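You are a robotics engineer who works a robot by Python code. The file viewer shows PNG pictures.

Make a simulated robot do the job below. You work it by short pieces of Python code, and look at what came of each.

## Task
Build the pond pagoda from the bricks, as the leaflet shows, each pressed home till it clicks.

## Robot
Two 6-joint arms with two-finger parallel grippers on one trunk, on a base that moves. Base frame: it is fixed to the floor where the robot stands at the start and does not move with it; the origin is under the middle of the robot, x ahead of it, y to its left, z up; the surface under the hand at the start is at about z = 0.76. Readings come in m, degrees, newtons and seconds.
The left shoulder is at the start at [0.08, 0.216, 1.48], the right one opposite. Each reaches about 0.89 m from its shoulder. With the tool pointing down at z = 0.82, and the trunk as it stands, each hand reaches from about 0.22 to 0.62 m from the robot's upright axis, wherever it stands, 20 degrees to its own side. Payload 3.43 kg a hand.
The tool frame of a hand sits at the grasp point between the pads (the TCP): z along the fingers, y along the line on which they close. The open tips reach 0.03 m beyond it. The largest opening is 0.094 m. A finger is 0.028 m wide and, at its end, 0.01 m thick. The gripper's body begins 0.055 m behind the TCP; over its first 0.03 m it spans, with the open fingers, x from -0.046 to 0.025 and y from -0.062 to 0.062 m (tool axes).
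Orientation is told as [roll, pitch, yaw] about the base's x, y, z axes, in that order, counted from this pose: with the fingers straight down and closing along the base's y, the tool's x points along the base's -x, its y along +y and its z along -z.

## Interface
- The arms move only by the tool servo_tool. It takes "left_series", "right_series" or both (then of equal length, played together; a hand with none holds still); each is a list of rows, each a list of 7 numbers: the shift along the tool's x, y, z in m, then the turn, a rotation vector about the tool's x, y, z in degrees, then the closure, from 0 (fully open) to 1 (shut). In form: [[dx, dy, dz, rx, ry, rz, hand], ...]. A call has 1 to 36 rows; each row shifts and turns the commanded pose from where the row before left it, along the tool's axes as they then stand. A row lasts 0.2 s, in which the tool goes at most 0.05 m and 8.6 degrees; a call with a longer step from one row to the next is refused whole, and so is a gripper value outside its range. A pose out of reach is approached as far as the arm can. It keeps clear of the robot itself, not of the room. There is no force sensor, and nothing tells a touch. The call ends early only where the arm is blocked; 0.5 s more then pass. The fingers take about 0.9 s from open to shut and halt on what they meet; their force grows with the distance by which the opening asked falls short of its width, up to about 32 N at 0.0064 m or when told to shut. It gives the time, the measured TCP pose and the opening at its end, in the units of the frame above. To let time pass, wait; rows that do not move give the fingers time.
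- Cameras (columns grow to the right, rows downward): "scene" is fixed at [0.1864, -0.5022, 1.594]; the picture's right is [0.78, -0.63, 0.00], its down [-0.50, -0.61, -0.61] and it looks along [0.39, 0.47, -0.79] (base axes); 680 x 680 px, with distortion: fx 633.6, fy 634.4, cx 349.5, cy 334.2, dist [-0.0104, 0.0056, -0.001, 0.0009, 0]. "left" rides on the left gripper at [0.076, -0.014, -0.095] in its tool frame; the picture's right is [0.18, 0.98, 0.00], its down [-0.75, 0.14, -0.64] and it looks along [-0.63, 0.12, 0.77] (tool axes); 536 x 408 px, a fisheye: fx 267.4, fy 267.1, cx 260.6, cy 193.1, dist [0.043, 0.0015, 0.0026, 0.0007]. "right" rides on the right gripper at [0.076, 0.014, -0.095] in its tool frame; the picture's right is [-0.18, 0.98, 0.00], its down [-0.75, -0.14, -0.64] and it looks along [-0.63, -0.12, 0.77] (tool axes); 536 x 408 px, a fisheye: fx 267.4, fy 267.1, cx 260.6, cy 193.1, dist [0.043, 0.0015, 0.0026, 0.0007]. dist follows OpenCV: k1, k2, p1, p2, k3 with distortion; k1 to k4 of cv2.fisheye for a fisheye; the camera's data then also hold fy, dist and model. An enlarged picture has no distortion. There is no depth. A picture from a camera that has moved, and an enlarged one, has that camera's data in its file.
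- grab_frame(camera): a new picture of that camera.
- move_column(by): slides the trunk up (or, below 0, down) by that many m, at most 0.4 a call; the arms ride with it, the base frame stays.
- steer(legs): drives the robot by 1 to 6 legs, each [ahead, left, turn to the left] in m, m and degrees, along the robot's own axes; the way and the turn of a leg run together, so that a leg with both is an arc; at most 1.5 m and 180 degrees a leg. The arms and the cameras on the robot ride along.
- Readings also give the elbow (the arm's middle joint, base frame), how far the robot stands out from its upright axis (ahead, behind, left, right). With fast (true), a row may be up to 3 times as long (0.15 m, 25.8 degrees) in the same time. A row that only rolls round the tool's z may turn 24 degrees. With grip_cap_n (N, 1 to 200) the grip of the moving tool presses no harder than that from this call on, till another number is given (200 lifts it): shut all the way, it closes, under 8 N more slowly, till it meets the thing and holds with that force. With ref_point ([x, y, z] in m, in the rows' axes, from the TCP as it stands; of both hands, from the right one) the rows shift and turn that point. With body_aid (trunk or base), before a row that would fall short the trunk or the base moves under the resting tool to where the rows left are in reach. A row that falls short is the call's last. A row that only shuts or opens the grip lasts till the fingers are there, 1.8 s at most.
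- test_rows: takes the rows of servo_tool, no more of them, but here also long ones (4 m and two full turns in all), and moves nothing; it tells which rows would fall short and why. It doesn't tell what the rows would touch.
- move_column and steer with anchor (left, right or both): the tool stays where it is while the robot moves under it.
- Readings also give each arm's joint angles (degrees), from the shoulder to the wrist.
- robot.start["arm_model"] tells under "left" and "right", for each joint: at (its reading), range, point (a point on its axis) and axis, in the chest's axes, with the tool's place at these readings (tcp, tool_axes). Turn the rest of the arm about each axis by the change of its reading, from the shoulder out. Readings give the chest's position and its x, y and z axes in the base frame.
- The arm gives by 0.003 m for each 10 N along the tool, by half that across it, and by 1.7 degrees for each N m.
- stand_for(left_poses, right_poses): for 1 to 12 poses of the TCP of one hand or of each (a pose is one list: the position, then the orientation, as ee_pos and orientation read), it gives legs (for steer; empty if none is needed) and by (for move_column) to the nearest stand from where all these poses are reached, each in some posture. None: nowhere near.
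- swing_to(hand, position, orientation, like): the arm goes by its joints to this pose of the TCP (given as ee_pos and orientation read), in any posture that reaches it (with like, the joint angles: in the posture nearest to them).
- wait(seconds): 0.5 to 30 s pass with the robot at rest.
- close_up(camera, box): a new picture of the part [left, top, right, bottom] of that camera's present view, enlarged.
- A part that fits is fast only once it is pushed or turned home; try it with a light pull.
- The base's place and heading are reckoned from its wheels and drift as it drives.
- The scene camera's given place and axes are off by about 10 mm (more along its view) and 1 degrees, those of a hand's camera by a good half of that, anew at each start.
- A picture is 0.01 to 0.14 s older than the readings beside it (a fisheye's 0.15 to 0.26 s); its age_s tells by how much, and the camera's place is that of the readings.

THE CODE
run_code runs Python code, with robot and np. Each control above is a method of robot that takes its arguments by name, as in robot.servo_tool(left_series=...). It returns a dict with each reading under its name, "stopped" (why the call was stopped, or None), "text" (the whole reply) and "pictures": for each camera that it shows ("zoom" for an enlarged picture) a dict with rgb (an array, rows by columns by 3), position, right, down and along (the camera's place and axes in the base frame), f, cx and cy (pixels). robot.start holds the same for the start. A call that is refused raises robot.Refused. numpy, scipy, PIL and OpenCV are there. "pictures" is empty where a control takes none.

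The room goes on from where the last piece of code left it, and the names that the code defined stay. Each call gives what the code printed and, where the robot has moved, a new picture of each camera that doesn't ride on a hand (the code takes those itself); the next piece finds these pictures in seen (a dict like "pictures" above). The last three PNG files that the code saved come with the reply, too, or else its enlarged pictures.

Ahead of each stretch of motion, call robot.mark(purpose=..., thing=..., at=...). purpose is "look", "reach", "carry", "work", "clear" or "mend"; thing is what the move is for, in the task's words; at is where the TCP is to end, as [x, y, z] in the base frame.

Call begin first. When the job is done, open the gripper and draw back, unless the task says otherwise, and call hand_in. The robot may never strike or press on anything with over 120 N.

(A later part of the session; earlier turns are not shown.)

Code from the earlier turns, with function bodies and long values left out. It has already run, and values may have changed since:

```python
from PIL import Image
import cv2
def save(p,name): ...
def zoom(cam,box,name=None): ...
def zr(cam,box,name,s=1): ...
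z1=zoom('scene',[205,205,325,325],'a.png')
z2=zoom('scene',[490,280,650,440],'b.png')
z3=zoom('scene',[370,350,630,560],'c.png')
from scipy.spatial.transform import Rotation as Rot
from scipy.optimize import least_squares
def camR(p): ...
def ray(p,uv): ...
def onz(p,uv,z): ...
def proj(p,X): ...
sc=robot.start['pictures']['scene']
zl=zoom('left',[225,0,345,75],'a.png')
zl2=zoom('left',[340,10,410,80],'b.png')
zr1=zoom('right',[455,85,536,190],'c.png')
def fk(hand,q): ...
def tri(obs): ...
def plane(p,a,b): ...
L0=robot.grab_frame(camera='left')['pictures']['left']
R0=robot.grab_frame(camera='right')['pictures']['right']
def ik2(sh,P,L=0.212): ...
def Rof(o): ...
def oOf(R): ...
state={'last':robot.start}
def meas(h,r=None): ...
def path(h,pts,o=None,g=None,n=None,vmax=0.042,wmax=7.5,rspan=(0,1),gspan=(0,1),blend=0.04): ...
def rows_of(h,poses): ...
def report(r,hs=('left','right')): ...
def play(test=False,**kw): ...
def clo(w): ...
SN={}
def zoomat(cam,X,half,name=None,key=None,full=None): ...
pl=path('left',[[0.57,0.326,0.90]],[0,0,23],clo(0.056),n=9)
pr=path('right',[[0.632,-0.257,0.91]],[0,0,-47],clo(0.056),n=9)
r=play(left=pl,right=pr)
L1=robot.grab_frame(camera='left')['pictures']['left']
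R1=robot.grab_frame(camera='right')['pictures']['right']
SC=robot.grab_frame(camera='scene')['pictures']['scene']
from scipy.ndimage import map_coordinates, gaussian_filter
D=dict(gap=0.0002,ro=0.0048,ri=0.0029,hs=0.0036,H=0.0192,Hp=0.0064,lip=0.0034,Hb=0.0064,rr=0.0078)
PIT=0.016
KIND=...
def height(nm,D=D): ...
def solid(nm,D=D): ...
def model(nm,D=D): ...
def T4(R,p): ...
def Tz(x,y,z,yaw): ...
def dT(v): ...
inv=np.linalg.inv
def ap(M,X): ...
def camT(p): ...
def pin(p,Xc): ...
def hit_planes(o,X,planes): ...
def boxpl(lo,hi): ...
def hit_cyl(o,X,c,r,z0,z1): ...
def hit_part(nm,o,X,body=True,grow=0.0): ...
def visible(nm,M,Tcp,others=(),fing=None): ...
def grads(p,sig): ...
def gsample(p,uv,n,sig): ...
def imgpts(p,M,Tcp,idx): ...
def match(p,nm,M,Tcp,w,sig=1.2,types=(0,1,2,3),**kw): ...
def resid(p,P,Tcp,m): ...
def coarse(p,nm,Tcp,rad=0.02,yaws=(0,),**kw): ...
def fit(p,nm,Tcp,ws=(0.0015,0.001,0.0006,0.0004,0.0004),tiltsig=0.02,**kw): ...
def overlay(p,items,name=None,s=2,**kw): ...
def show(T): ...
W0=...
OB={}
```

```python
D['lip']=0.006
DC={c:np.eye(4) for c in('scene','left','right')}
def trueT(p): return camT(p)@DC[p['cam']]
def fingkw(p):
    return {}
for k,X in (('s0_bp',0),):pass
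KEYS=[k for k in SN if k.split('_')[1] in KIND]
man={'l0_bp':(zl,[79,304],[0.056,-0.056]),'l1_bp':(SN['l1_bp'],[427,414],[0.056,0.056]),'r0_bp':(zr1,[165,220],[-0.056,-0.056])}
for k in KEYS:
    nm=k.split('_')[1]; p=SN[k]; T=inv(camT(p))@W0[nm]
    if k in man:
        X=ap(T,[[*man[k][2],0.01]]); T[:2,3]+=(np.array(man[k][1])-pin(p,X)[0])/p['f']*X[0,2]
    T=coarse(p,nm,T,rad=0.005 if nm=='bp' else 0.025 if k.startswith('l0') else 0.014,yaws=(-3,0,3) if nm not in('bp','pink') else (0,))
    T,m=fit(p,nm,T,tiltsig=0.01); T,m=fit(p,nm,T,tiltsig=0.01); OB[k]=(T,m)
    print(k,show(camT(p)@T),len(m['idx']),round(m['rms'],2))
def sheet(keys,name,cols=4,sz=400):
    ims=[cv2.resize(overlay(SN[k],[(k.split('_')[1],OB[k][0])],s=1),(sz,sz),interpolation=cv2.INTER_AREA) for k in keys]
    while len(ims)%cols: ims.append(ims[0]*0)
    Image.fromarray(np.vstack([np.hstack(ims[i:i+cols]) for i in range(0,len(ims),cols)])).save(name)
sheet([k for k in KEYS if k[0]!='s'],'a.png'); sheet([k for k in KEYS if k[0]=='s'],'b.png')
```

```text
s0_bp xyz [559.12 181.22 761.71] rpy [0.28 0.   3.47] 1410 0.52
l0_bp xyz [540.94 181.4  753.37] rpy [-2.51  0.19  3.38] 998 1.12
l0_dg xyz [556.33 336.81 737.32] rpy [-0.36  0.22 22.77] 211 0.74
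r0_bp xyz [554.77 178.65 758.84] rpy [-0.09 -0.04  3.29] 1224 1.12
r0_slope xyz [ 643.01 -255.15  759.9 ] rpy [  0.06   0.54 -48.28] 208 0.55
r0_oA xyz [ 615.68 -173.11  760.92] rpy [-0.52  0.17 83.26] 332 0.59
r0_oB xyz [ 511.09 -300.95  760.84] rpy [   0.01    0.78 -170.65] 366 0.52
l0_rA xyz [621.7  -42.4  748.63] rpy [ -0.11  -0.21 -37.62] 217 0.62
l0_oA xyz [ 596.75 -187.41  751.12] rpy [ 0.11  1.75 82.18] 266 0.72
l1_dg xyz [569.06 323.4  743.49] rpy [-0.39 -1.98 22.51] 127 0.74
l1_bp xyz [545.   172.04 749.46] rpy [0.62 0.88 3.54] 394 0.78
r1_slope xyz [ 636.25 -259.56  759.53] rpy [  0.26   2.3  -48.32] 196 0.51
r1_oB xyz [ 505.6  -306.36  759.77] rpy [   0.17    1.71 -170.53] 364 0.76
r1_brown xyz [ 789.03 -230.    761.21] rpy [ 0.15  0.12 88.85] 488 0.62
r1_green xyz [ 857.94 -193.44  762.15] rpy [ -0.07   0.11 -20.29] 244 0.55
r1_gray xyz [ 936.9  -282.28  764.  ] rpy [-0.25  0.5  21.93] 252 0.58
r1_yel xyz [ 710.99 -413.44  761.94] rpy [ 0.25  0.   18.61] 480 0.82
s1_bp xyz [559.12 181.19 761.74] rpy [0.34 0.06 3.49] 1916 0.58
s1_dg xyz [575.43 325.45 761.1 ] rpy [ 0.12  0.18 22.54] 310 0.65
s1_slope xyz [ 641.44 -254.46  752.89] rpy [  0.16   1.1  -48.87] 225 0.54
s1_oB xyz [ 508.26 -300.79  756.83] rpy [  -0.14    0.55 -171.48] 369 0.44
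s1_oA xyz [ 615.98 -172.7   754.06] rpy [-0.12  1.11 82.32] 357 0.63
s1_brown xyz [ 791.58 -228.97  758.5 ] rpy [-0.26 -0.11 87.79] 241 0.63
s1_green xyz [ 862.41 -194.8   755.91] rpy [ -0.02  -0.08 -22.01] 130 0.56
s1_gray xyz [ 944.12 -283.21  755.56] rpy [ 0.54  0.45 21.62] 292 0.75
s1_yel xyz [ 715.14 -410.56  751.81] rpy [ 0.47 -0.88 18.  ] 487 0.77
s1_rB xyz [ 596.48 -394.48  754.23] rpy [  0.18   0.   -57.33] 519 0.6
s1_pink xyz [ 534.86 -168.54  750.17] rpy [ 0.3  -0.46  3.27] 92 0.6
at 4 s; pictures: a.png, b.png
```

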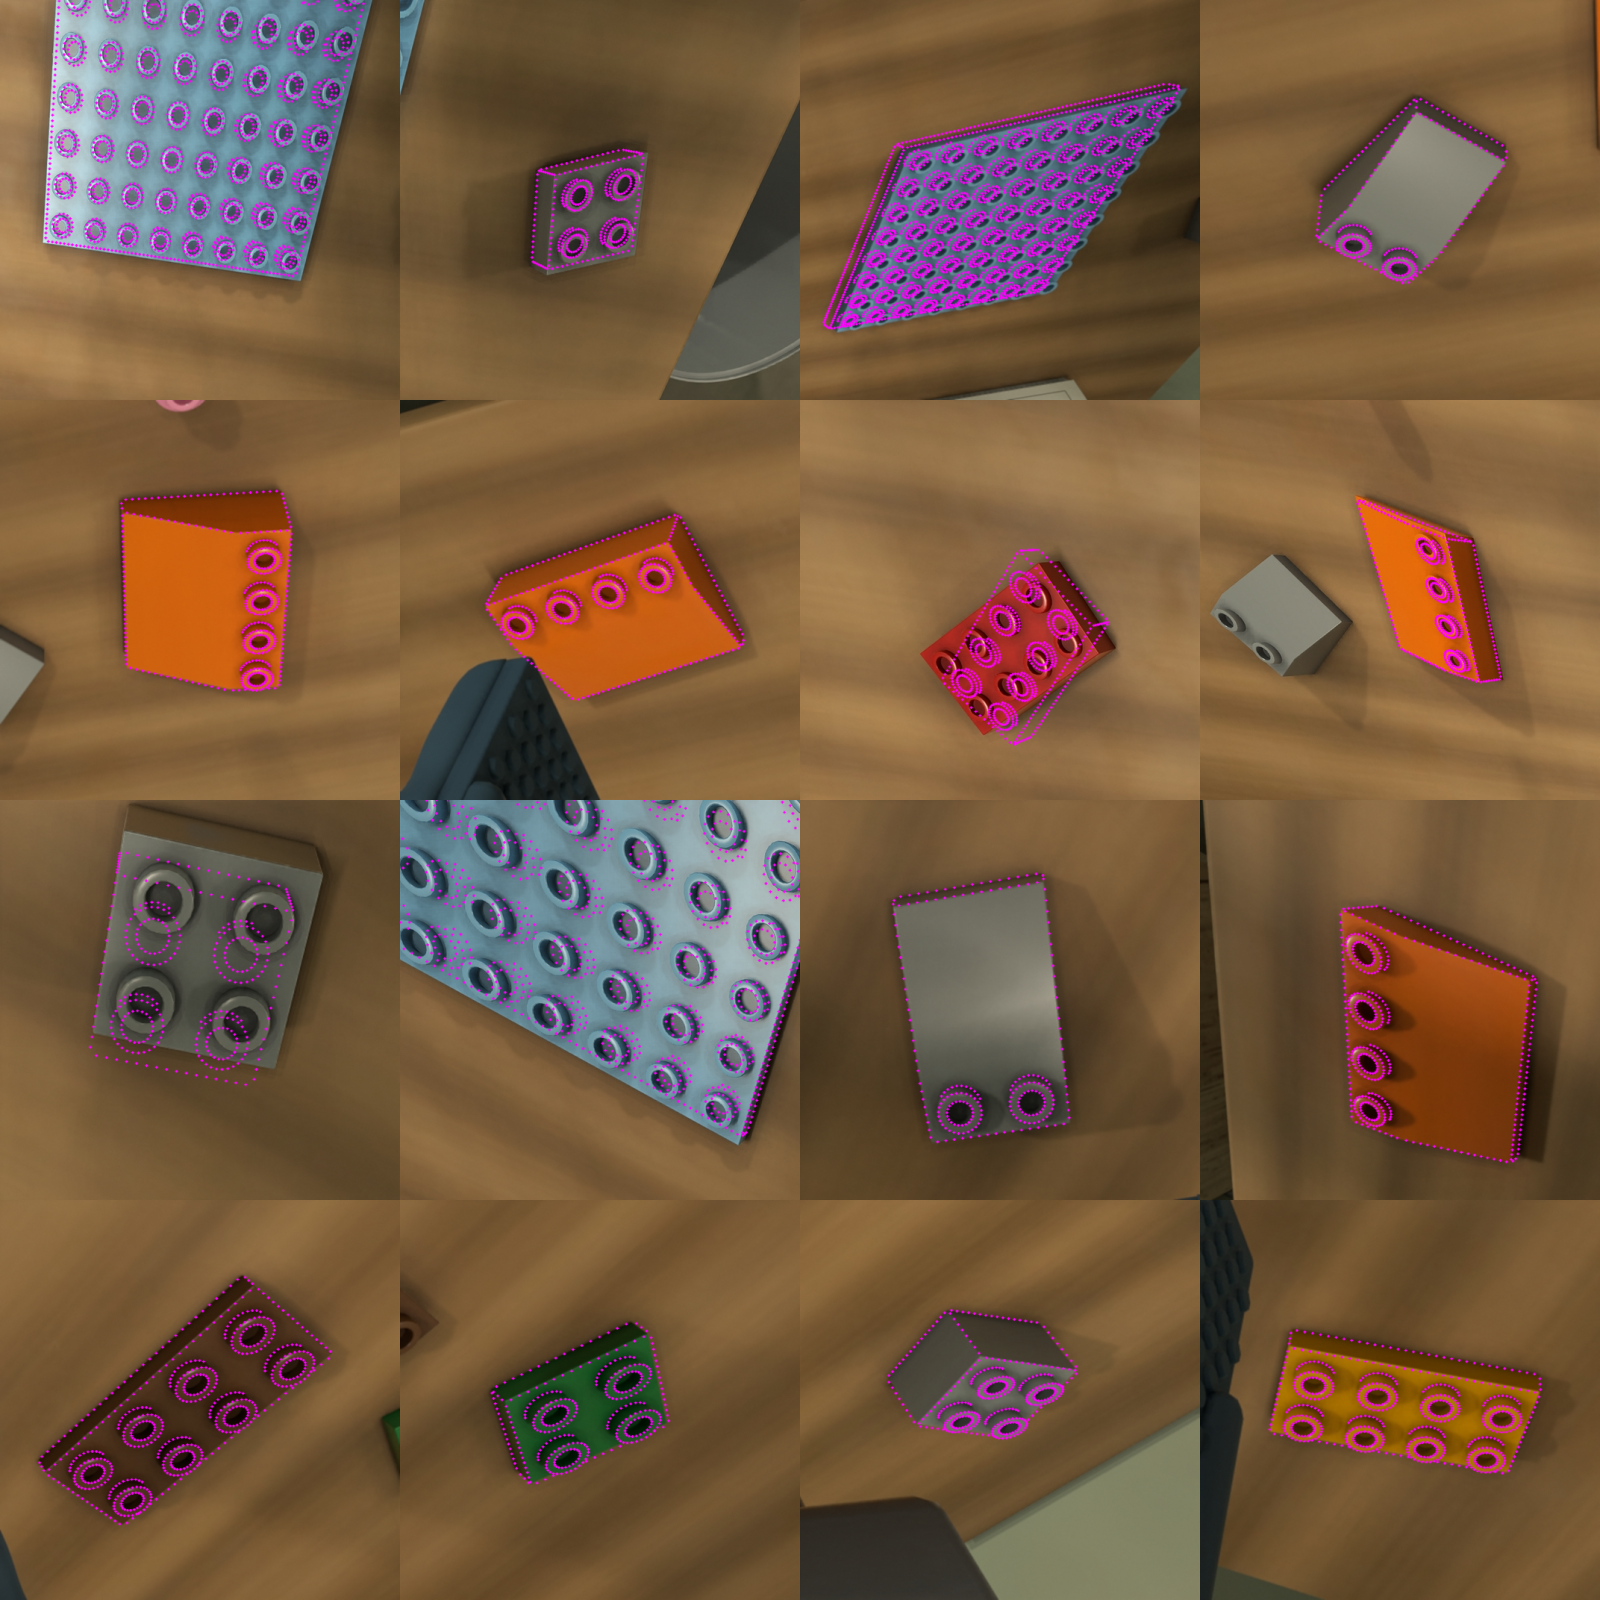

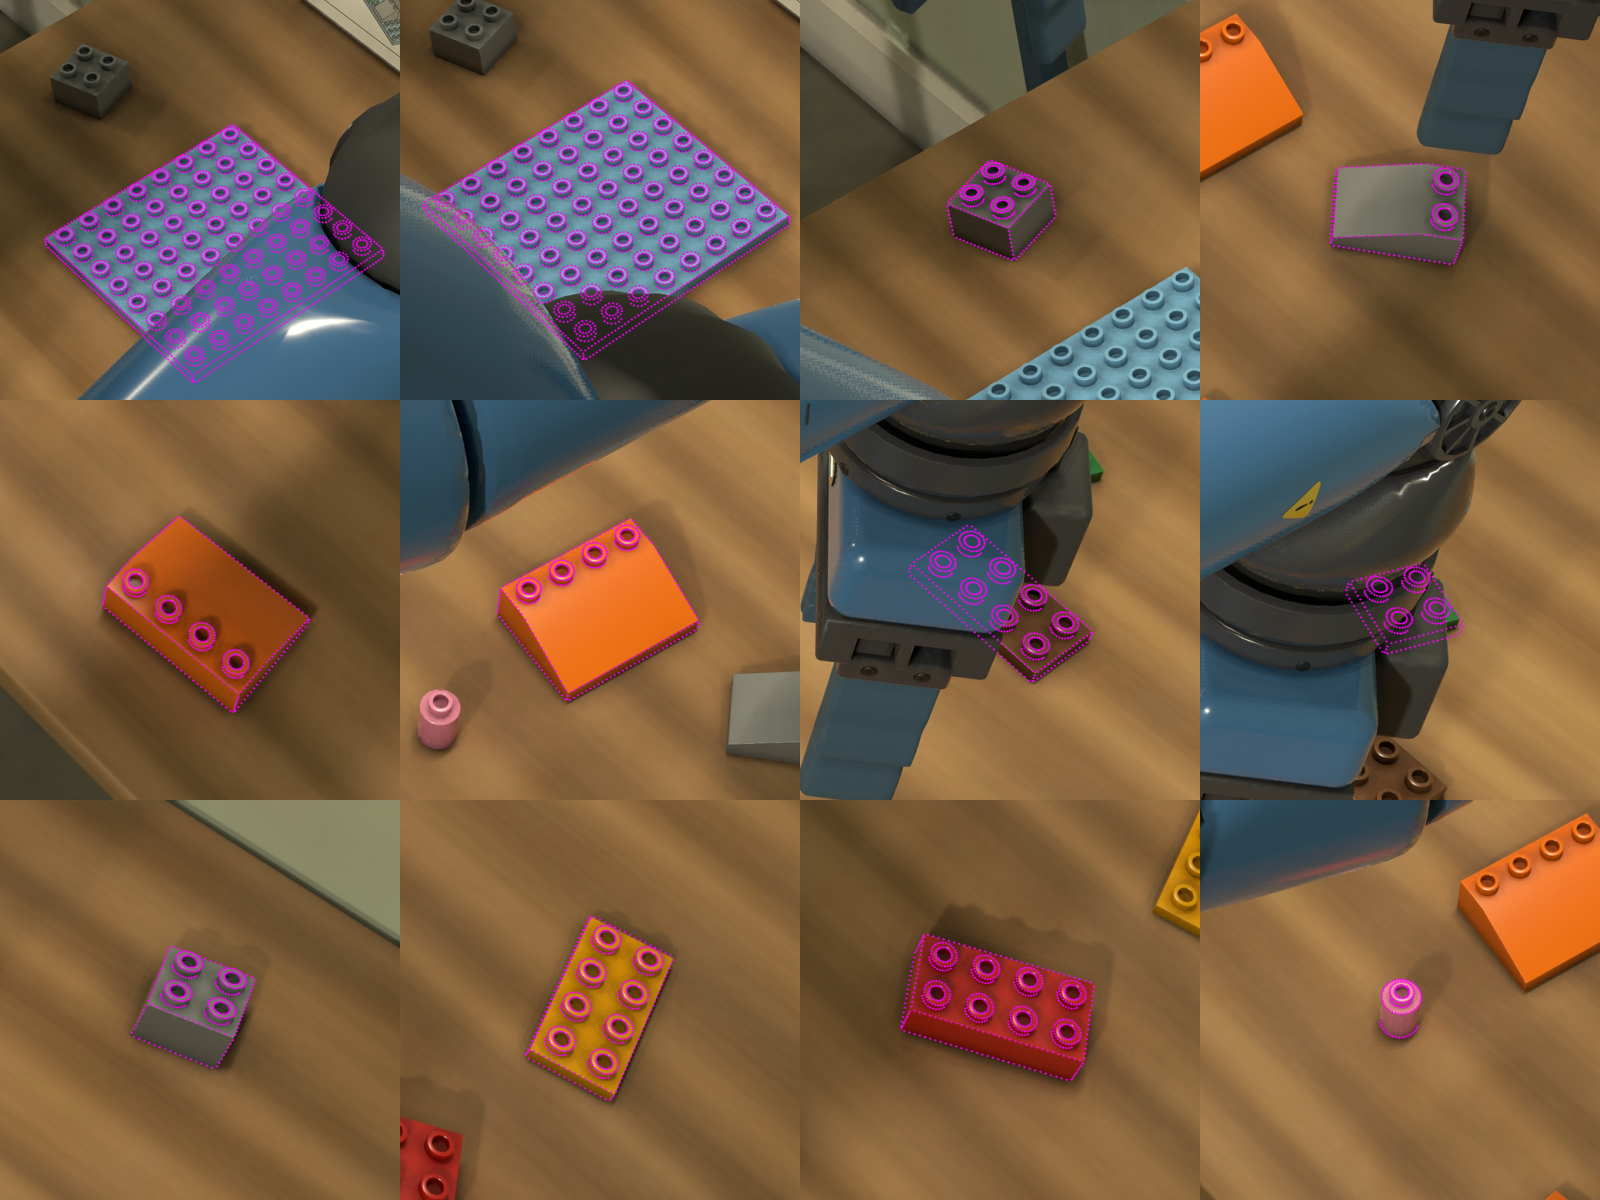

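```python
def coarse(p,nm,Tcp,rad=0.012,yaws=(0,),dzs=(0,),st=0.0008,**kw):
    M=model(nm); best=None; sc_=p['f']/np.linalg.norm(Tcp[:3,3]); sig=round(max(1.2,st*sc_*0.6),1)
    g=np.arange(-rad,rad+1e-6,st); O=np.stack(np.meshgrid(g,g,[0]),-1).reshape(-1,3); v=inv(Tcp)[:3,3]; v=v/v[2]
    for yw in yaws:
      for dz in dzs:
        T=Tcp@Tz(*(v*dz),yw); idx=np.where(visible(nm,M,T,**kw)&np.isin(M[4],(0,2,3)))[0]; uv,n=imgpts(p,M,T,idx)
        ok=(uv>0).all(1)&(uv<p['rgb'].shape[0]).all(1); idx,n=idx[ok],n[ok]; s=np.random.RandomState(0).permutation(len(idx))[:220]; idx,n=idx[s],n[s]
        U=pin(p,ap(T,(M[0][idx][None]+O[:,None]).reshape(-1,3))).reshape(len(O),-1,2); nn=np.broadcast_to(n,U.shape)
        S=(np.minimum(gsample(p,U,nn,sig),9/sig)-0.7*np.minimum(gsample(p,U,nn[...,::-1]*[1,-1],sig),9/sig)).mean(1); j=S.argmax()
        if best is None or S[j]>best[0]: best=(S[j],T@Tz(*O[j],0))
    return best[1]
W0['rA']=Tz(0.622,-0.033,0.76,-53)
for k in ['s1_brown','s1_green']: KEYS.remove(k)
SN['s0_brown']=SN['s0_far']; SN['s0_green']=SN['s0_far']; KEYS+=['s0_brown','s0_green']
for k in KEYS:
    nm=k.split('_')[1]; p=SN[k]; Wg=W0[nm].copy()
    if k[0]=='l': Wg[0,3]-=0.014
    if k in man:
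        X=ap(Wg,[[*man[k][2],0.01]])[0]; Wg[:3,3]+=onz(p,man[k][1],0.77)[0]-X
    T=coarse(p,nm,inv(camT(p))@Wg,rad=0.004 if nm=='bp' else 0.012,yaws=(-2,0,2) if nm not in('bp','pink') else (0,),dzs=(-0.01,-0.005,0,0.005) if k[0]=='l' else (0,))
    T,m=fit(p,nm,T,tiltsig=0.02); T,m=fit(p,nm,T,tiltsig=0.02); OB[k]=(T,m)
    print(k,show(camT(p)@T),len(m['idx']),round(m['rms'],2))
sheet([k for k in KEYS if k[0]=='l']+['r0_bp','r1_oB'],'a.png')
```

```text
s0_bp xyz [559.12 181.22 761.71] rpy [0.28 0.   3.47] 1410 0.52
l0_bp xyz [540.28 180.82 767.99] rpy [0.87 1.23 3.59] 1441 0.88
l0_dg xyz [556.19 326.76 763.87] rpy [ 2.01 -0.45 22.67] 303 0.66
r0_bp xyz [556.36 181.76 761.15] rpy [-0.07 -0.25  4.18] 2107 0.7
r0_slope xyz [ 642.98 -255.14  759.93] rpy [  0.07   0.58 -48.26] 208 0.55
r0_oA xyz [ 615.68 -173.11  760.92] rpy [-0.52  0.17 83.26] 332 0.59
r0_oB xyz [ 511.09 -300.95  760.84] rpy [   0.01    0.78 -170.65] 366 0.52
l0_rA xyz [619.2  -37.42 764.78] rpy [  0.17   0.43 -52.84] 542 0.73
l0_oA xyz [ 594.36 -176.79  764.  ] rpy [ 0.09  0.26 82.59] 361 0.55
l1_dg xyz [556.92 318.49 766.82] rpy [-0.41  0.72 22.49] 278 0.83
l1_bp xyz [540.75 175.39 768.01] rpy [-0.18  1.14  3.27] 659 0.89
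r1_slope xyz [ 636.27 -259.53  759.54] rpy [  0.41   2.31 -48.26] 196 0.5
r1_oB xyz [ 505.61 -306.36  759.77] rpy [   0.17    1.74 -170.53] 364 0.74
r1_brown xyz [ 789.03 -230.    761.21] rpy [ 0.15  0.12 88.84] 488 0.62
r1_green xyz [ 857.86 -193.46  762.22] rpy [ -0.13   0.11 -20.33] 247 0.55
r1_gray xyz [ 936.83 -282.31  764.04] rpy [-0.32  0.56 21.87] 253 0.58
r1_yel xyz [ 710.99 -413.44  761.95] rpy [ 0.26  0.   18.61] 480 0.82
s1_bp xyz [559.12 181.19 761.74] rpy [0.34 0.06 3.49] 1916 0.58
s1_dg xyz [575.43 325.45 761.1 ] rpy [ 0.12  0.19 22.54] 310 0.65
s1_slope xyz [ 641.49 -254.43  752.78] rpy [  0.15   1.13 -48.86] 226 0.53
s1_oB xyz [ 508.26 -300.79  756.83] rpy [  -0.14    0.55 -171.48] 369 0.44
s1_oA xyz [ 616.   -172.68  754.01] rpy [-0.13  1.11 82.32] 356 0.63
s1_gray xyz [ 943.53 -283.33  756.15] rpy [ 0.65  0.5  21.67] 286 0.74
s1_yel xyz [ 715.15 -410.56  751.79] rpy [ 0.48 -0.89 18.  ] 487 0.77
s1_rB xyz [ 596.49 -394.48  754.21] rpy [  0.18   0.02 -57.32] 519 0.6
s1_pink xyz [ 534.81 -168.54  750.35] rpy [  0.77  -0.45 -17.25] 86 0.39
s0_brown xyz [ 792.33 -228.34  757.12] rpy [ 0.19 -0.29 88.07] 529 0.55
s0_green xyz [ 863.84 -192.26  755.86] rpy [  0.11   0.04 -21.17] 291 0.55
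at 4 s; pictures: a.png
```

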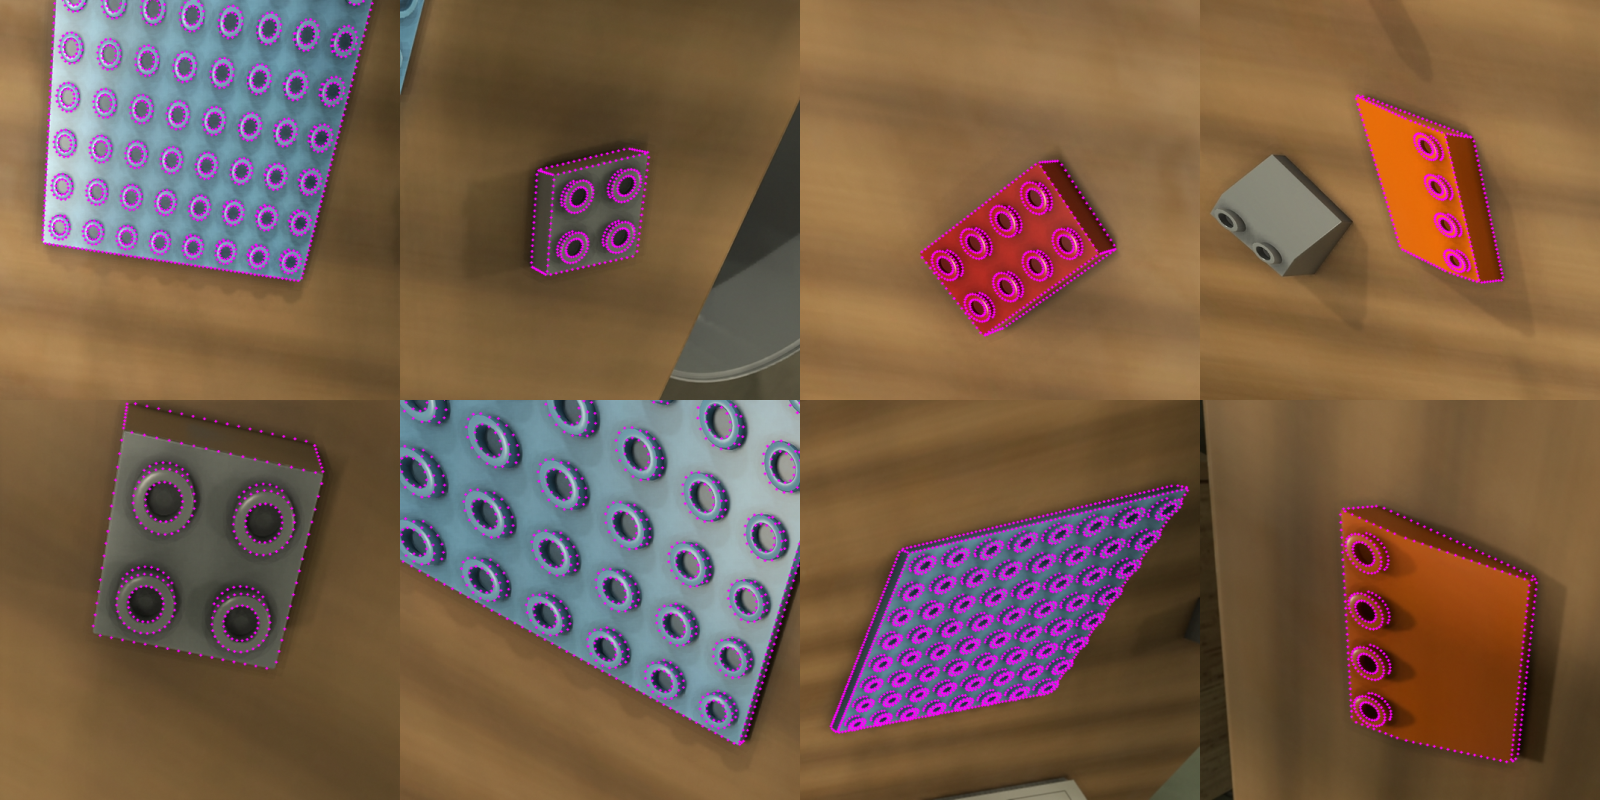

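```python
DK=['gap','ro','ri','hs','H','Hp','lip','Hb']
def linmodel(nm):
    P0=model(nm)[0]; J=[]
    for k in DK:
        d=dict(D); d[k]+=1e-4; J.append((model(nm,d)[0]-P0)/1e-4)
    return P0,np.stack(J,-1)
from scipy.sparse import lil_matrix
def gn(blocks,x,it=8):
    """blocks: (indices, function, robust)"""
    for _ in range(it):
        A=np.zeros((len(x),len(x))); b=np.zeros(len(x))
        for ix,f,rob in blocks:
            ix=np.array(ix); v=x[ix]; r=f(v); J=np.stack([(f(v+np.eye(len(ix))[i]*1e-6)-r)/1e-6 for i in range(len(ix))],1)
            w=rob/(1+(r/1.0)**2) if rob else np.ones(len(r))
            A[np.ix_(ix,ix)]+=J.T@(J*w[:,None]); b[ix]+=J.T@(w*r)
        x=x-np.linalg.solve(A+1e-9*np.eye(len(x)),b)
    return x,np.sqrt(np.diag(inv(A+1e-9*np.eye(len(x)))))
def fitdims(keys):
    LM={nm:linmodel(nm) for nm in {k.split('_')[1] for k in keys}}; nd=len(DK); bl=[(range(nd),lambda v:v/0.002,0)]
    for i,k in enumerate(keys):
        nm=k.split('_')[1]; p=SN[k]; T,_=OB[k]; m=match(p,nm,model(nm),T,max(2.2,0.0005*p['f']/T[2,3]),types=(0,1,2,3,4)); ix=list(range(nd))+list(range(nd+6*i,nd+6*i+6))
        bl.append((ix,lambda v,p=p,T=T,m=m,L=LM[nm]:resid(p,L[0]+L[1]@v[:nd],T@dT(v[nd:]),m),1))
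    x,s=gn(bl,np.zeros(nd+6*len(keys)),5)
    for j,k in enumerate(DK): D[k]+=x[j]
    for i,k in enumerate(keys): OB[k]=(OB[k][0]@dT(x[nd+6*i:nd+6*i+6]),None)
    print({k:round(D[k]*1000,2) for k in DK},(s[:nd]*1000).round(2))
for _ in range(3): fitdims([k for k in KEYS if 'pink' not in k])
def bundle(keys,it=2):
    global TZ
    parts=sorted({k.split('_')[1] for k in keys}); sts=sorted({k.split('_')[0] for k in keys if k[0]!='s'})
    ci={'scene':0,'left':6,'right':12}; n0=19; pi={nm:n0+3*i for i,nm in enumerate(parts)}; n1=n0+3*len(parts); si={s:n1+6*i for i,s in enumerate(sts)}; n=n1+6*len(sts)+6
    x=np.zeros(n); x[18]=0.76
    for nm in parts: x[pi[nm]:pi[nm]+3]=[W0[nm][0,3],W0[nm][1,3],np.arctan2(W0[nm][1,0],W0[nm][0,0])]
    bl=[(range(0,6),lambda v:v/([0.01]*3+[0.017]*3),0),(range(6,12),lambda v:v/([0.006]*3+[0.01]*3),0),(range(12,18),lambda v:v/([0.006]*3+[0.01]*3),0),(range(n-6,n),lambda v:v/1e-6,0)]
    for s in sts: bl.append((range(si[s],si[s]+6),lambda v:v/([0.0005]*3+[0.002]*3),0))
    for k in keys:
        s,nm=k.split('_'); p=SN[k]; T,_=OB[k]; M=model(nm); m=match(p,nm,M,T,max(2.0,0.0004*p['f']/T[2,3])); c=ci[p['cam']]; s0=si.get(s,n-6)
        ix=list(range(c,c+6))+[18]+list(range(pi[nm],pi[nm]+3))+list(range(s0,s0+6))
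        def g(v,p=p,C=camT(p)): return inv(C@dT(v[10:16])@dT(v[:6]))@Tz(v[7],v[8],v[6],np.degrees(v[9]))
        bl.append((ix,lambda v,p=p,m=m,M=M,g=g:resid(p,M[0],g(v),m),min(1,60/len(m['idx']))))
    x,_=gn([(a,lambda v,f=f,r=r:f(v)*np.sqrt(r) if r else f(v),0) for a,f,r in bl],x,4)
    x,sd=gn(bl,x,5)
    for c in ci: DC[c]=dT(x[ci[c]:ci[c]+6]); print(c,(x[ci[c]:ci[c]+3]*1000).round(1),np.degrees(x[ci[c]+3:ci[c]+6]).round(2),'sd',(sd[ci[c]:ci[c]+3]*1000).round(1))
    TZ=x[18]; print('table',TZ,sd[18])
    for s in sts: print(s,(x[si[s]:si[s]+3]*1000).round(2),np.degrees(x[si[s]+3:si[s]+6]).round(2))
    for nm in parts: W0[nm]=Tz(x[pi[nm]],x[pi[nm]+1],TZ,np.degrees(x[pi[nm]+2])); print(nm,show(W0[nm]))
    print({k:round(1.48*np.median(np.abs(b[1](x[np.array(b[0])]))),2) for k,b in zip(keys,bl[-len(keys):])})
bundle(KEYS)
```

```text
{'gap': np.float64(0.46), 'ro': np.float64(4.62), 'ri': np.float64(2.92), 'hs': np.float64(4.16), 'H': np.float64(18.87), 'Hp': np.float64(6.03), 'lip': np.float64(6.53), 'Hb': np.float64(6.01)} [0.01 0.   0.   0.01 0.04 0.04 0.06 0.05]
{'gap': np.float64(0.48), 'ro': np.float64(4.6), 'ri': np.float64(2.93), 'hs': np.float64(4.21), 'H': np.float64(18.88), 'Hp': np.float64(5.96), 'lip': np.float64(6.62), 'Hb': np.float64(5.98)} [0.01 0.   0.   0.01 0.04 0.03 0.06 0.05]
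{'gap': np.float64(0.48), 'ro': np.float64(4.6), 'ri': np.float64(2.93), 'hs': np.float64(4.21), 'H': np.float64(18.89), 'Hp': np.float64(5.97), 'lip': np.float64(6.63), 'Hb': np.float64(5.98)} [0.01 0.   0.   0.01 0.04 0.03 0.06 0.05]
scene [-5.1 -4.  -3.6] [-0.23 -0.14 -0.58] sd [1.2 2.6 3.2]
left [3.4 4.4 9.9] [-0.14  0.12 -0.66] sd [1.4 2.8 3.2]
right [ 1.  -2.8 -6.1] [ 0.29 -0.13  0.13] sd [0.9 2.7 3.1]
table 0.7633108189001809 0.003913347004228513
l0 [ 0.01  0.1  -0.35] [ 0.07 -0.    0.01]
l1 [ 0.02 -0.07  0.42] [-0.08  0.01 -0.03]
r0 [-0.11  0.22 -0.52] [ 0.06  0.02 -0.  ]
r1 [ 0.12 -0.24  0.48] [-0.05 -0.02  0.01]
bp xyz [549.79 183.77 763.31] rpy [0.   0.   4.02]
brown xyz [ 785.46 -224.17  763.31] rpy [ 0.    0.   88.62]
dg xyz [564.14 326.81 763.31] rpy [ 0.    0.   23.19]
gray xyz [ 936.26 -277.75  763.31] rpy [ 0.    0.   22.04]
green xyz [ 855.29 -188.01  763.31] rpy [  0.     0.   -20.58]
oA xyz [ 607.11 -171.49  763.31] rpy [ 0.    0.   83.17]
oB xyz [ 502.53 -299.02  763.31] rpy [   0.     0.  -170.9]
pink xyz [ 524.9  -169.84  763.31] rpy [ 0.    0.   -8.33]
rA xyz [630.43 -32.96 763.31] rpy [  0.     0.   -52.26]
rB xyz [ 590.59 -391.98  763.31] rpy [  0.    0.  -56.7]
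slope xyz [ 632.94 -253.1   763.31] rpy [  0.     0.   -48.61]
yel xyz [ 707.2  -407.24  763.31] rpy [ 0.    0.   18.45]
{'s0_bp': np.float64(0.26), 'l0_bp': np.float64(0.53), 'l0_dg': np.float64(0.29), 'r0_bp': np.float64(0.68), 'r0_slope': np.float64(0.47), 'r0_oA': np.float64(0.42), 'r0_oB': np.float64(0.32), 'l0_rA': np.float64(0.45), 'l0_oA': np.float64(0.28), 'l1_dg': np.float64(0.45), 'l1_bp': np.float64(0.44), 'r1_slope': np.float64(0.44), 'r1_oB': np.float64(0.42), 'r1_brown': np.float64(0.34), 'r1_green': np.float64(0.4), 'r1_gray': np.float64(0.58), 'r1_yel': np.float64(0.33), 's1_bp': np.float64(0.27), 's1_dg': np.float64(0.3), 's1_slope': np.float64(0.36), 's1_oB': np.float64(0.47), 's1_oA': np.float64(0.37), 's1_gray': np.float64(0.36), 's1_yel': np.float64(0.28), 's1_rB': np.float64(0.41), 's1_pink': np.float64(0.44), 's0_brown': np.float64(0.31), 's0_green': np.float64(0.32)}
at 4 s; pictures: none, as the robot has not moved
```

```python
def toolT(h): p,R=meas(h); return T4(R,p)
for c,full in (('left',L1),('right',R1)):
    X=ap(toolT(c),[[0.0,0,0.024]])[0]
    p=zoomat(c,X,0.046,key=c[0]+'1_fing',full=full)
    Tt=inv(trueT(p))@toolT(c); w=state['last'][c+'_gripper_width']/2
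    im=cv2.resize(p['rgb'],None,fx=2,fy=2,interpolation=cv2.INTER_CUBIC); im=(255*(im/255.)**0.6).astype(np.uint8)
    for s in(-1,1):
        q=pin(p,ap(Tt,[[0.014,s*w,0.0],[0.014,s*w,0.03],[-0.014,s*w,0.03],[-0.014,s*w,0.0],[0.014,s*(w+0.01),0.03],[0.014,s*(w+0.01),0.01]]))*2+0.5
        print(c,s,q.round(0).tolist())
        for u in q: cv2.circle(im,tuple(int(round(a)) for a in u),3,(255,0,255),-1)
    Image.fromarray(im).save(c+'.png')
```

```text
left -1 [[112.0, 425.0], [191.0, 250.0], [175.0, 539.0], [104.0, 743.0], [67.0, 227.0], [-1.0, 333.0]]
left 1 [[912.0, 567.0], [846.0, 376.0], [752.0, 636.0], [791.0, 848.0], [956.0, 397.0], [1011.0, 517.0]]
right -1 [[158.0, 686.0], [219.0, 499.0], [301.0, 720.0], [261.0, 920.0], [121.0, 516.0], [72.0, 634.0]]
right 1 [[849.0, 579.0], [797.0, 401.0], [818.0, 642.0], [866.0, 839.0], [906.0, 382.0], [953.0, 492.0]]
at 4 s; pictures: left.png, right.png
```

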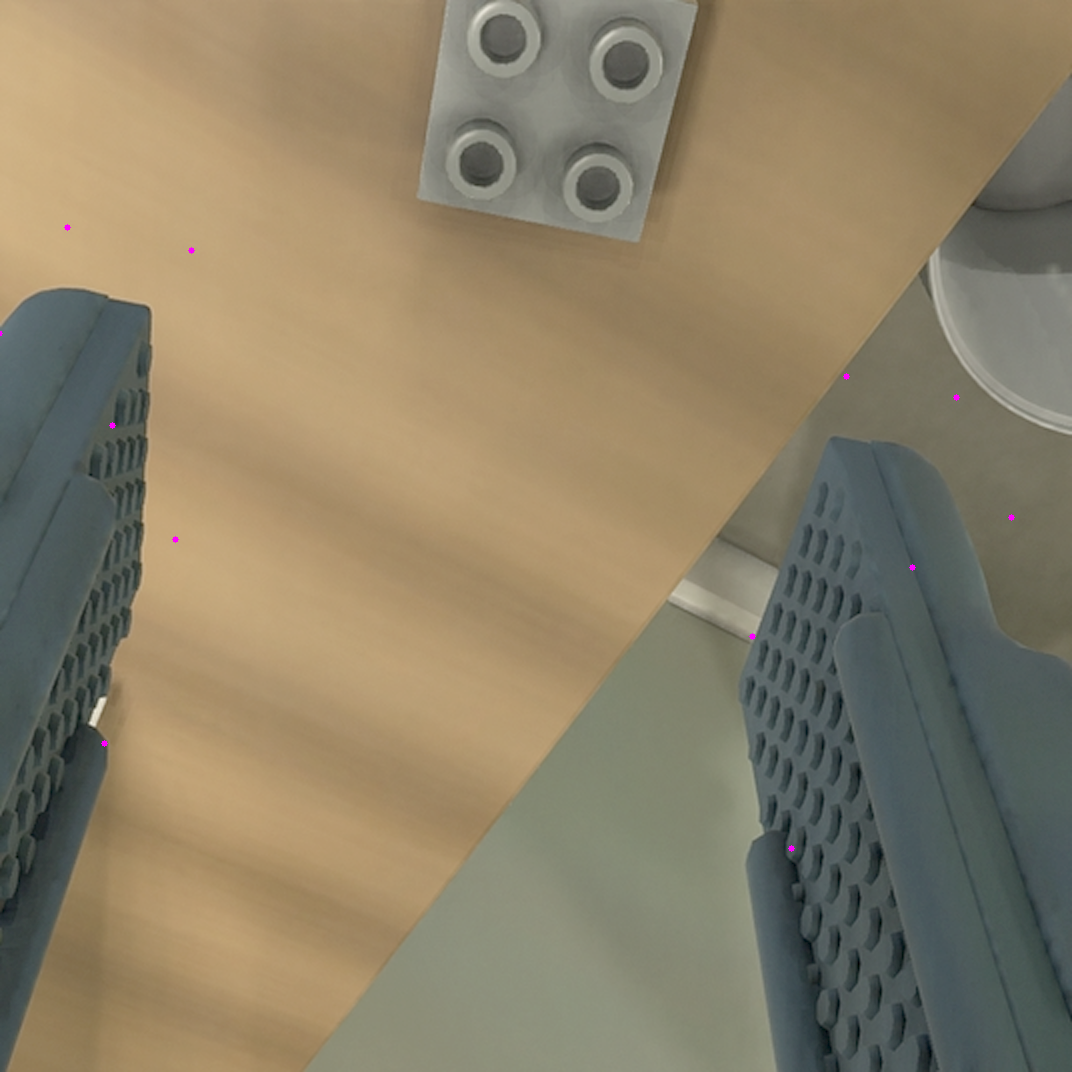

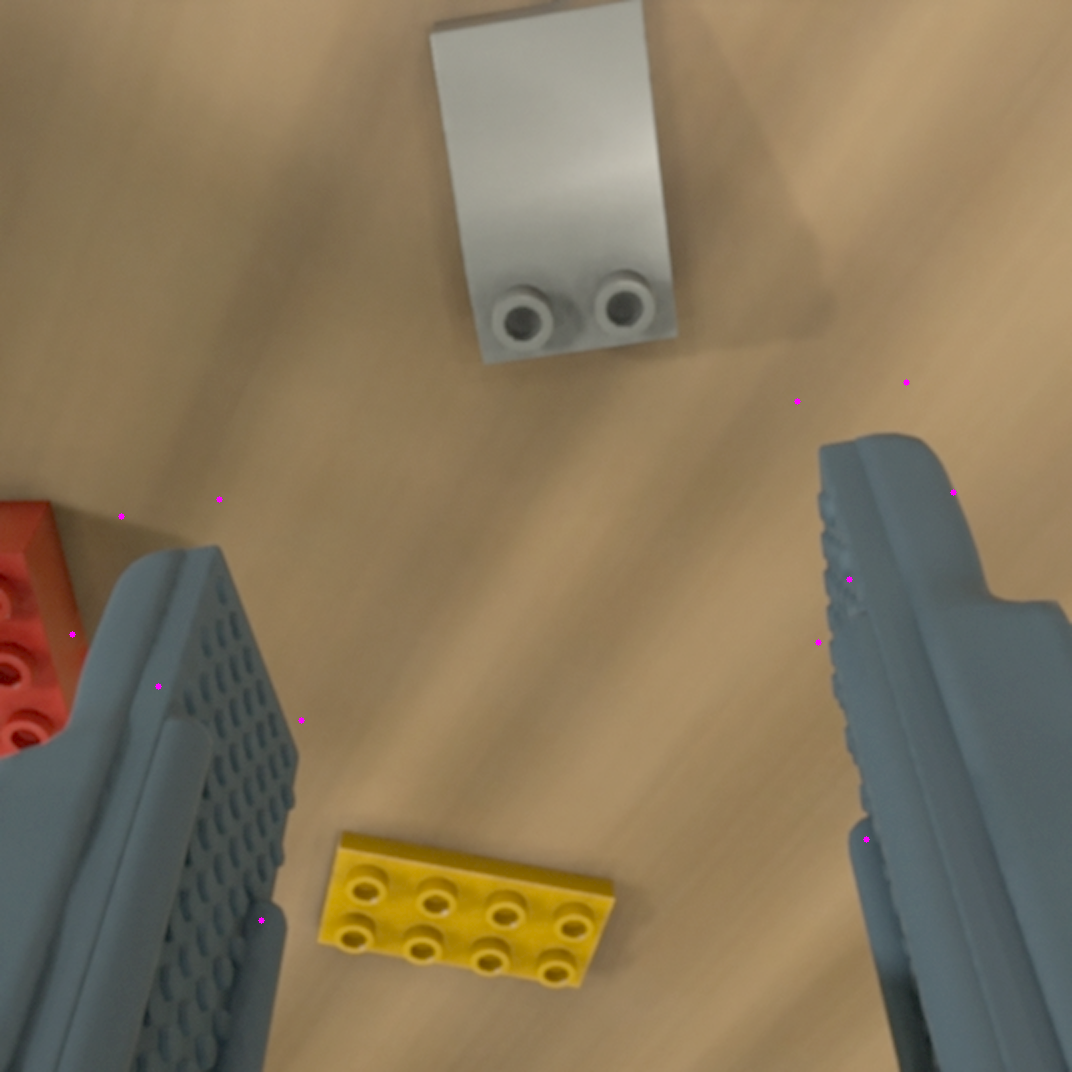

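```python
crops=[]
for im,pts in ((L0['rgb'],[(159,112),(345,148)]),(R0['rgb'],[(173,166),(346,137)])):
    for u,v in pts:
        c=cv2.resize(im[v-15:v+16,u-15:u+16],None,fx=12,fy=12,interpolation=cv2.INTER_CUBIC); c=(255*(c/255.)**0.6).astype(np.uint8); cv2.circle(c,(186,186),3,(255,0,255),-1); crops.append(c)
Image.fromarray(np.hstack(crops)).save('a.png')
def dirc(p,uv): return ray(p,uv)[0]@camR(p)
FO=[]  # camera, nominal tool->camera, direction in camera, (sx,sy), half opening, sigma rad
for c,obs in (('left',[((150.5,306),1,-1),((832,436),1,1),((739,690),-1,1)]),('right',[((219,545),1,-1),((298,760),-1,-1),((820,446),1,1)])):
    p=SN[c[0]+'1_fing']
    for uv,sx,sy in obs: FO.append((c,inv(camT(p))@toolT(c),dirc(p,(np.array(uv)-0.5)/2),sx,sy,0.028,0.002 if sx>0 else 0.004))
for c in('left','right'):
    Tn=[f[1] for f in FO if f[0]==c][0]; ff=[f for f in FO if f[0]==c]
    def res(v):
        out=[]
        for _,Tn,d,sx,sy,w,sg in ff:
            X=ap(inv(dT(np.r_[v[:3],Rot.from_matrix(DC[c][:3,:3]).as_rotvec()]))@Tn,[[sx*v[3],sy*(w+v[4]),0.03]])[0]; out+=list((X/np.linalg.norm(X)-d)/sg)
        return np.r_[out,(v[3]-0.014)/0.001,(v[4]-0.0005)/0.0003]
    s=least_squares(res,[0,0,0,0.014,0],x_scale=1e-3); print(c,s.x*1000,s.fun.round(1),'bundle',DC[c][:3,3]*1000,'diff in tool mm',Tn[:3,:3].T@(s.x[:3]-DC[c][:3,3])*1000)
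```

```text
left [ 5.5586 -0.975  12.543  13.8928  0.5047] [-0.1  0.4  0.1  0.1 -0.4 -0.1 -0.   0.   0.  -0.1  0. ] bundle [3.4474 4.4479 9.9051] diff in tool mm [2.8189 1.6128 5.5024]
right [-0.0341 -7.3768 -2.9478 13.6355  0.5157] [-0.1  0.1 -0.   0.3  0.   0.  -0.  -0.1 -0.  -0.4  0.1] bundle [ 0.9698 -2.8036 -6.1169] diff in tool mm [ 1.6407 -0.7189  5.3624]
at 4 s; pictures: a.png
```

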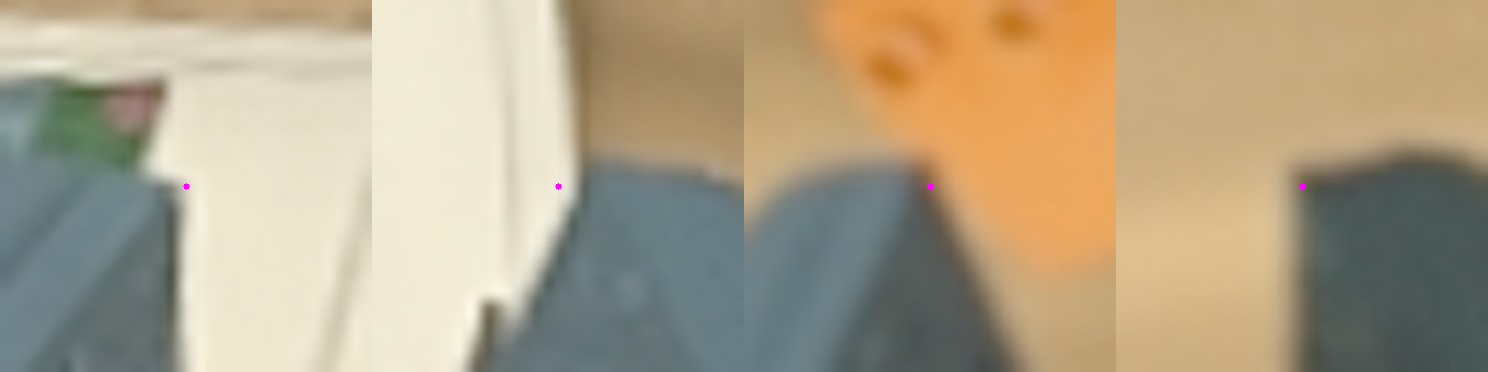

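```python
for c,p,obs,w in (('left',L0,[((158.2,111.8),-1),((347.3,145.6),1)],0.047),('right',R0,[((172.6,163.6),-1),((344.8,135.4),1)],0.0472)):
    Tn=[f[1] for f in FO if f[0]==c][0]
    for uv,sy in obs: FO.append((c,Tn,dirc(p,uv),1,sy,w,0.003))
import inspect
def bundle(keys,drv=()):
    """drv: stations taken after the drive (own planar offset)"""
    global TZ,DRV
    parts=sorted({k.split('_')[1] for k in keys}); sts=sorted({k.split('_')[0] for k in keys if k[0]!='s'})
    ci={'scene':0,'left':6,'right':12}; n0=27; pi={nm:n0+3*i for i,nm in enumerate(parts)}; n1=n0+3*len(parts); si={s:n1+6*i for i,s in enumerate(sts)}; n=n1+6*len(sts)+6
    x=np.zeros(n); x[18]=0.76; x[19]=0.014
    for nm in parts: x[pi[nm]:pi[nm]+3]=[W0[nm][0,3],W0[nm][1,3],np.arctan2(W0[nm][1,0],W0[nm][0,0])]
    bl=[(range(0,6),lambda v:v/([0.01]*3+[0.017]*3),0),(range(6,12),lambda v:v/([0.008]*3+[0.01]*3),0),(range(12,18),lambda v:v/([0.008]*3+[0.01]*3),0),(range(n-6,n),lambda v:v/1e-6,0),([19,20],lambda v:(v-[0.014,0.0005])/[0.0005,0.0004],0),(range(21,27),lambda v:v/[0.02,0.02,0.001,0.001,0.001,0.03],0)]
    for s in sts: bl.append((range(si[s],si[s]+6),lambda v:v/([0.0005]*3+[0.002]*3),0))
    for c,Tn,d,sx,sy,w,sg in FO:
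        def ff(v,Tn=Tn,d=d,sx=sx,sy=sy,w=w,sg=sg):
            X=ap(inv(dT(v[:6]))@Tn,[[sx*v[6],sy*(w+v[7]),0.03]])[0]; return (X/np.linalg.norm(X)-d)/sg
        bl.append((list(range(ci[c],ci[c]+6))+[19,20],ff,0))
    nf=len(bl)
    for k in keys:
        s,nm=k.split('_'); p=SN[k]; T,_=OB[k]; M=model(nm); m=match(p,nm,M,T,max(2.0,0.0004*p['f']/T[2,3]),**p.get('kw',{})); c=ci[p['cam']]; s0=si.get(s,n-6)
        ix=list(range(c,c+6))+[18]+list(range(pi[nm],pi[nm]+3))+list(range(s0,s0+6))+list(range(21,27))
        def g(v,p=p,C=camT(p),dr=float(s in drv)): return inv(dT(v[16:22]*dr)@C@dT(v[10:16])@dT(v[:6]))@Tz(v[7],v[8],v[6],np.degrees(v[9]))
        bl.append((ix,lambda v,p=p,m=m,M=M,g=g:resid(p,M[0],g(v),m),min(1,60/len(m['idx']))))
    x,_=gn([(a,lambda v,f=f,r=r:f(v)*np.sqrt(r) if r else f(v),0) for a,f,r in bl],x,4)
    x,sd=gn(bl,x,5)
    for c in ci: DC[c]=dT(x[ci[c]:ci[c]+6]); print(c,(x[ci[c]:ci[c]+3]*1000).round(1),np.degrees(x[ci[c]+3:ci[c]+6]).round(2),'sd',(sd[ci[c]:ci[c]+3]*1000).round(1),np.degrees(sd[ci[c]+3:ci[c]+6]).round(2))
    TZ=x[18]; DRV=dT(x[21:27]); print('table',TZ,sd[18],'finger',x[19:21],'drive',show(DRV))
    for s in sts: print(s,(x[si[s]:si[s]+3]*1000).round(2),np.degrees(x[si[s]+3:si[s]+6]).round(2))
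    for nm in parts: W0[nm]=Tz(x[pi[nm]],x[pi[nm]+1],TZ,np.degrees(x[pi[nm]+2])); print(nm,show(W0[nm]))
    print('fingers',[float(np.linalg.norm(b[1](x[np.array(b[0])])).round(1)) for b in bl[nf-len(FO):nf]])
    print({k:float(round(1.48*np.median(np.abs(b[1](x[np.array(b[0])]))),2)) for k,b in zip(keys,bl[nf:])})
bundle(KEYS)
def hypo(poses,bx,by,hd,dz):
    Rz=Rot.from_euler('z',-hd,degrees=True).as_matrix()
    return [[*map(float,Rz@(np.array(p[:3])-[bx,by,dz])),0,0,float(p[3]-hd)] for p in poses]
rp=[[0.936,-0.278,0.79,22],[0.936,-0.278,0.85,22],[0.855,-0.188,0.79,-20],[0.525,-0.17,0.79,0],[0.5,-0.3,0.79,9],[0.5,-0.3,0.88,9],[0.707,-0.407,0.79,18],[0.5,0.228,0.80,94],[0.55,0.18,0.89,4]]
for st in [(0.19,-0.02,22,-0.2),(0.19,-0.02,22,-0.17),(0.18,-0.02,25,-0.2)]:
    print(st,[robot.stand_for(right_poses=hypo([p],*st))['text'].replace('\n',' ') for p in rp])
    print(robot.stand_for(left_poses=hypo([[0.564,0.327,0.79,23],[0.55,0.18,0.8,4],[0.55,0.3,0.9,4]],*st))['text'])
```

```text
scene [-5.3 -0.4 -0.7] [-0.24 -0.27 -0.73] sd [0.9 0.8 0.8] [0.04 0.05 0.06]
left [ 5.4 -0.6 11.8] [-0.12  0.26 -0.81] sd [0.3 0.4 0.9] [0.13 0.1  0.09]
right [-0.1 -7.3 -3.8] [ 0.29 -0.02 -0.02] sd [0.3 0.3 0.8] [0.08 0.09 0.09]
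table 0.7586361047995037 0.0007868345600120323 finger [0.0138 0.0006] drive xyz [0. 0. 0.] rpy [0. 0. 0.]
l0 [-0.44  0.06 -0.38] [ 0.07 -0.04 -0.02]
l1 [0.33 0.01 0.36] [-0.09  0.03 -0.02]
r0 [ 0.32  0.18 -0.47] [ 0.05  0.06 -0.01]
r1 [ 0.02 -0.07  0.65] [-0.06 -0.01 -0.01]
bp xyz [546.55 184.44 758.64] rpy [0.   0.   4.22]
brown xyz [ 783.64 -222.76  758.64] rpy [ 0.    0.   88.82]
dg xyz [560.4  327.51 758.64] rpy [ 0.    0.   23.38]
gray xyz [ 934.62 -275.83  758.64] rpy [ 0.    0.   22.24]
green xyz [ 853.34 -186.36  758.64] rpy [  0.     0.   -20.39]
oA xyz [ 605.11 -170.69  758.64] rpy [ 0.    0.   83.37]
oB xyz [ 500.96 -298.58  758.64] rpy [   0.     0.  -170.7]
pink xyz [ 522.89 -169.31  758.64] rpy [ 0.    0.   -8.21]
rA xyz [627.94 -31.99 758.64] rpy [  0.     0.   -52.06]
rB xyz [ 589.36 -391.26  758.64] rpy [  0.     0.   -56.51]
slope xyz [ 631.22 -252.21  758.64] rpy [  0.     0.   -48.41]
yel xyz [ 706.02 -406.12  758.64] rpy [ 0.    0.   18.65]
fingers [0.2, 0.8, 0.5, 0.7, 0.1, 0.8, 0.7, 1.3, 0.1, 1.3]
{'s0_bp': 0.25, 'l0_bp': 0.5, 'l0_dg': 0.31, 'r0_bp': 0.68, 'r0_slope': 0.47, 'r0_oA': 0.4, 'r0_oB': 0.32, 'l0_rA': 0.45, 'l0_oA': 0.3, 'l1_dg': 0.46, 'l1_bp': 0.47, 'r1_slope': 0.44, 'r1_oB': 0.42, 'r1_brown': 0.34, 'r1_green': 0.4, 'r1_gray': 0.59, 'r1_yel': 0.33, 's1_bp': 0.26, 's1_dg': 0.31, 's1_slope': 0.37, 's1_oB': 0.47, 's1_oA': 0.37, 's1_gray': 0.36, 's1_yel': 0.28, 's1_rB': 0.41, 's1_pink': 0.45, 's0_brown': 0.31, 's0_green': 0.31}
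(0.19, -0.02, 22, -0.2) ['legs: [[0.15, -0.075, 0.0]] by: 0.0', 'legs: [[0.075, -0.075, 0.0]] by: 0.0', 'legs: [[0.075, 0.0, 0.0]] by: 0.0', 'legs: [[-0.075, 0.0, 0.0]] by: 0.0', 'legs: [[-0.075, 0.075, 0.0]] by: 0.0', 'legs: None by: None', 'legs: [] by: 0.0', 'legs: [] by: 0.0', 'legs: [[-0.075, -0.075, 0.0]] by: 0.0']
legs: None
by: None
(0.19, -0.02, 22, -0.17) ['legs: [[0.075, -0.075, 0.0]] by: -0.1', 'legs: [[0.15, 0.0, 0.0]] by: 0.0', 'legs: [[0.075, 0.0, 0.0]] by: 0.0', 'legs: [[0.0, -0.075, 0.0]] by: 0.0', 'legs: [[-0.075, 0.075, 0.0]] by: 0.0', 'legs: [[-0.15, 0.225, 0.0]] by: 0.0', 'legs: [] by: 0.0', 'legs: [] by: 0.0', 'legs: [[-0.075, 0.0, 0.0]] by: 0.0']
legs: None
by: None
(0.18, -0.02, 25, -0.2) ['legs: [[0.075, -0.15, 0.0]] by: 0.0', 'legs: [[0.075, -0.075, 0.0]] by: 0.0', 'legs: [[0.075, 0.0, 0.0]] by: 0.0', 'legs: [[-0.075, 0.0, 0.0]] by: 0.0', 'legs: [[-0.075, 0.075, 0.0]] by: 0.0', 'legs: None by: None', 'legs: [] by: 0.0', 'legs: [] by: 0.0', 'legs: [[-0.075, 0.0, 0.0], [0.0, 0.0, -15.0]] by: 0.0']
legs: None
by: None
at 4 s; pictures: scene
```

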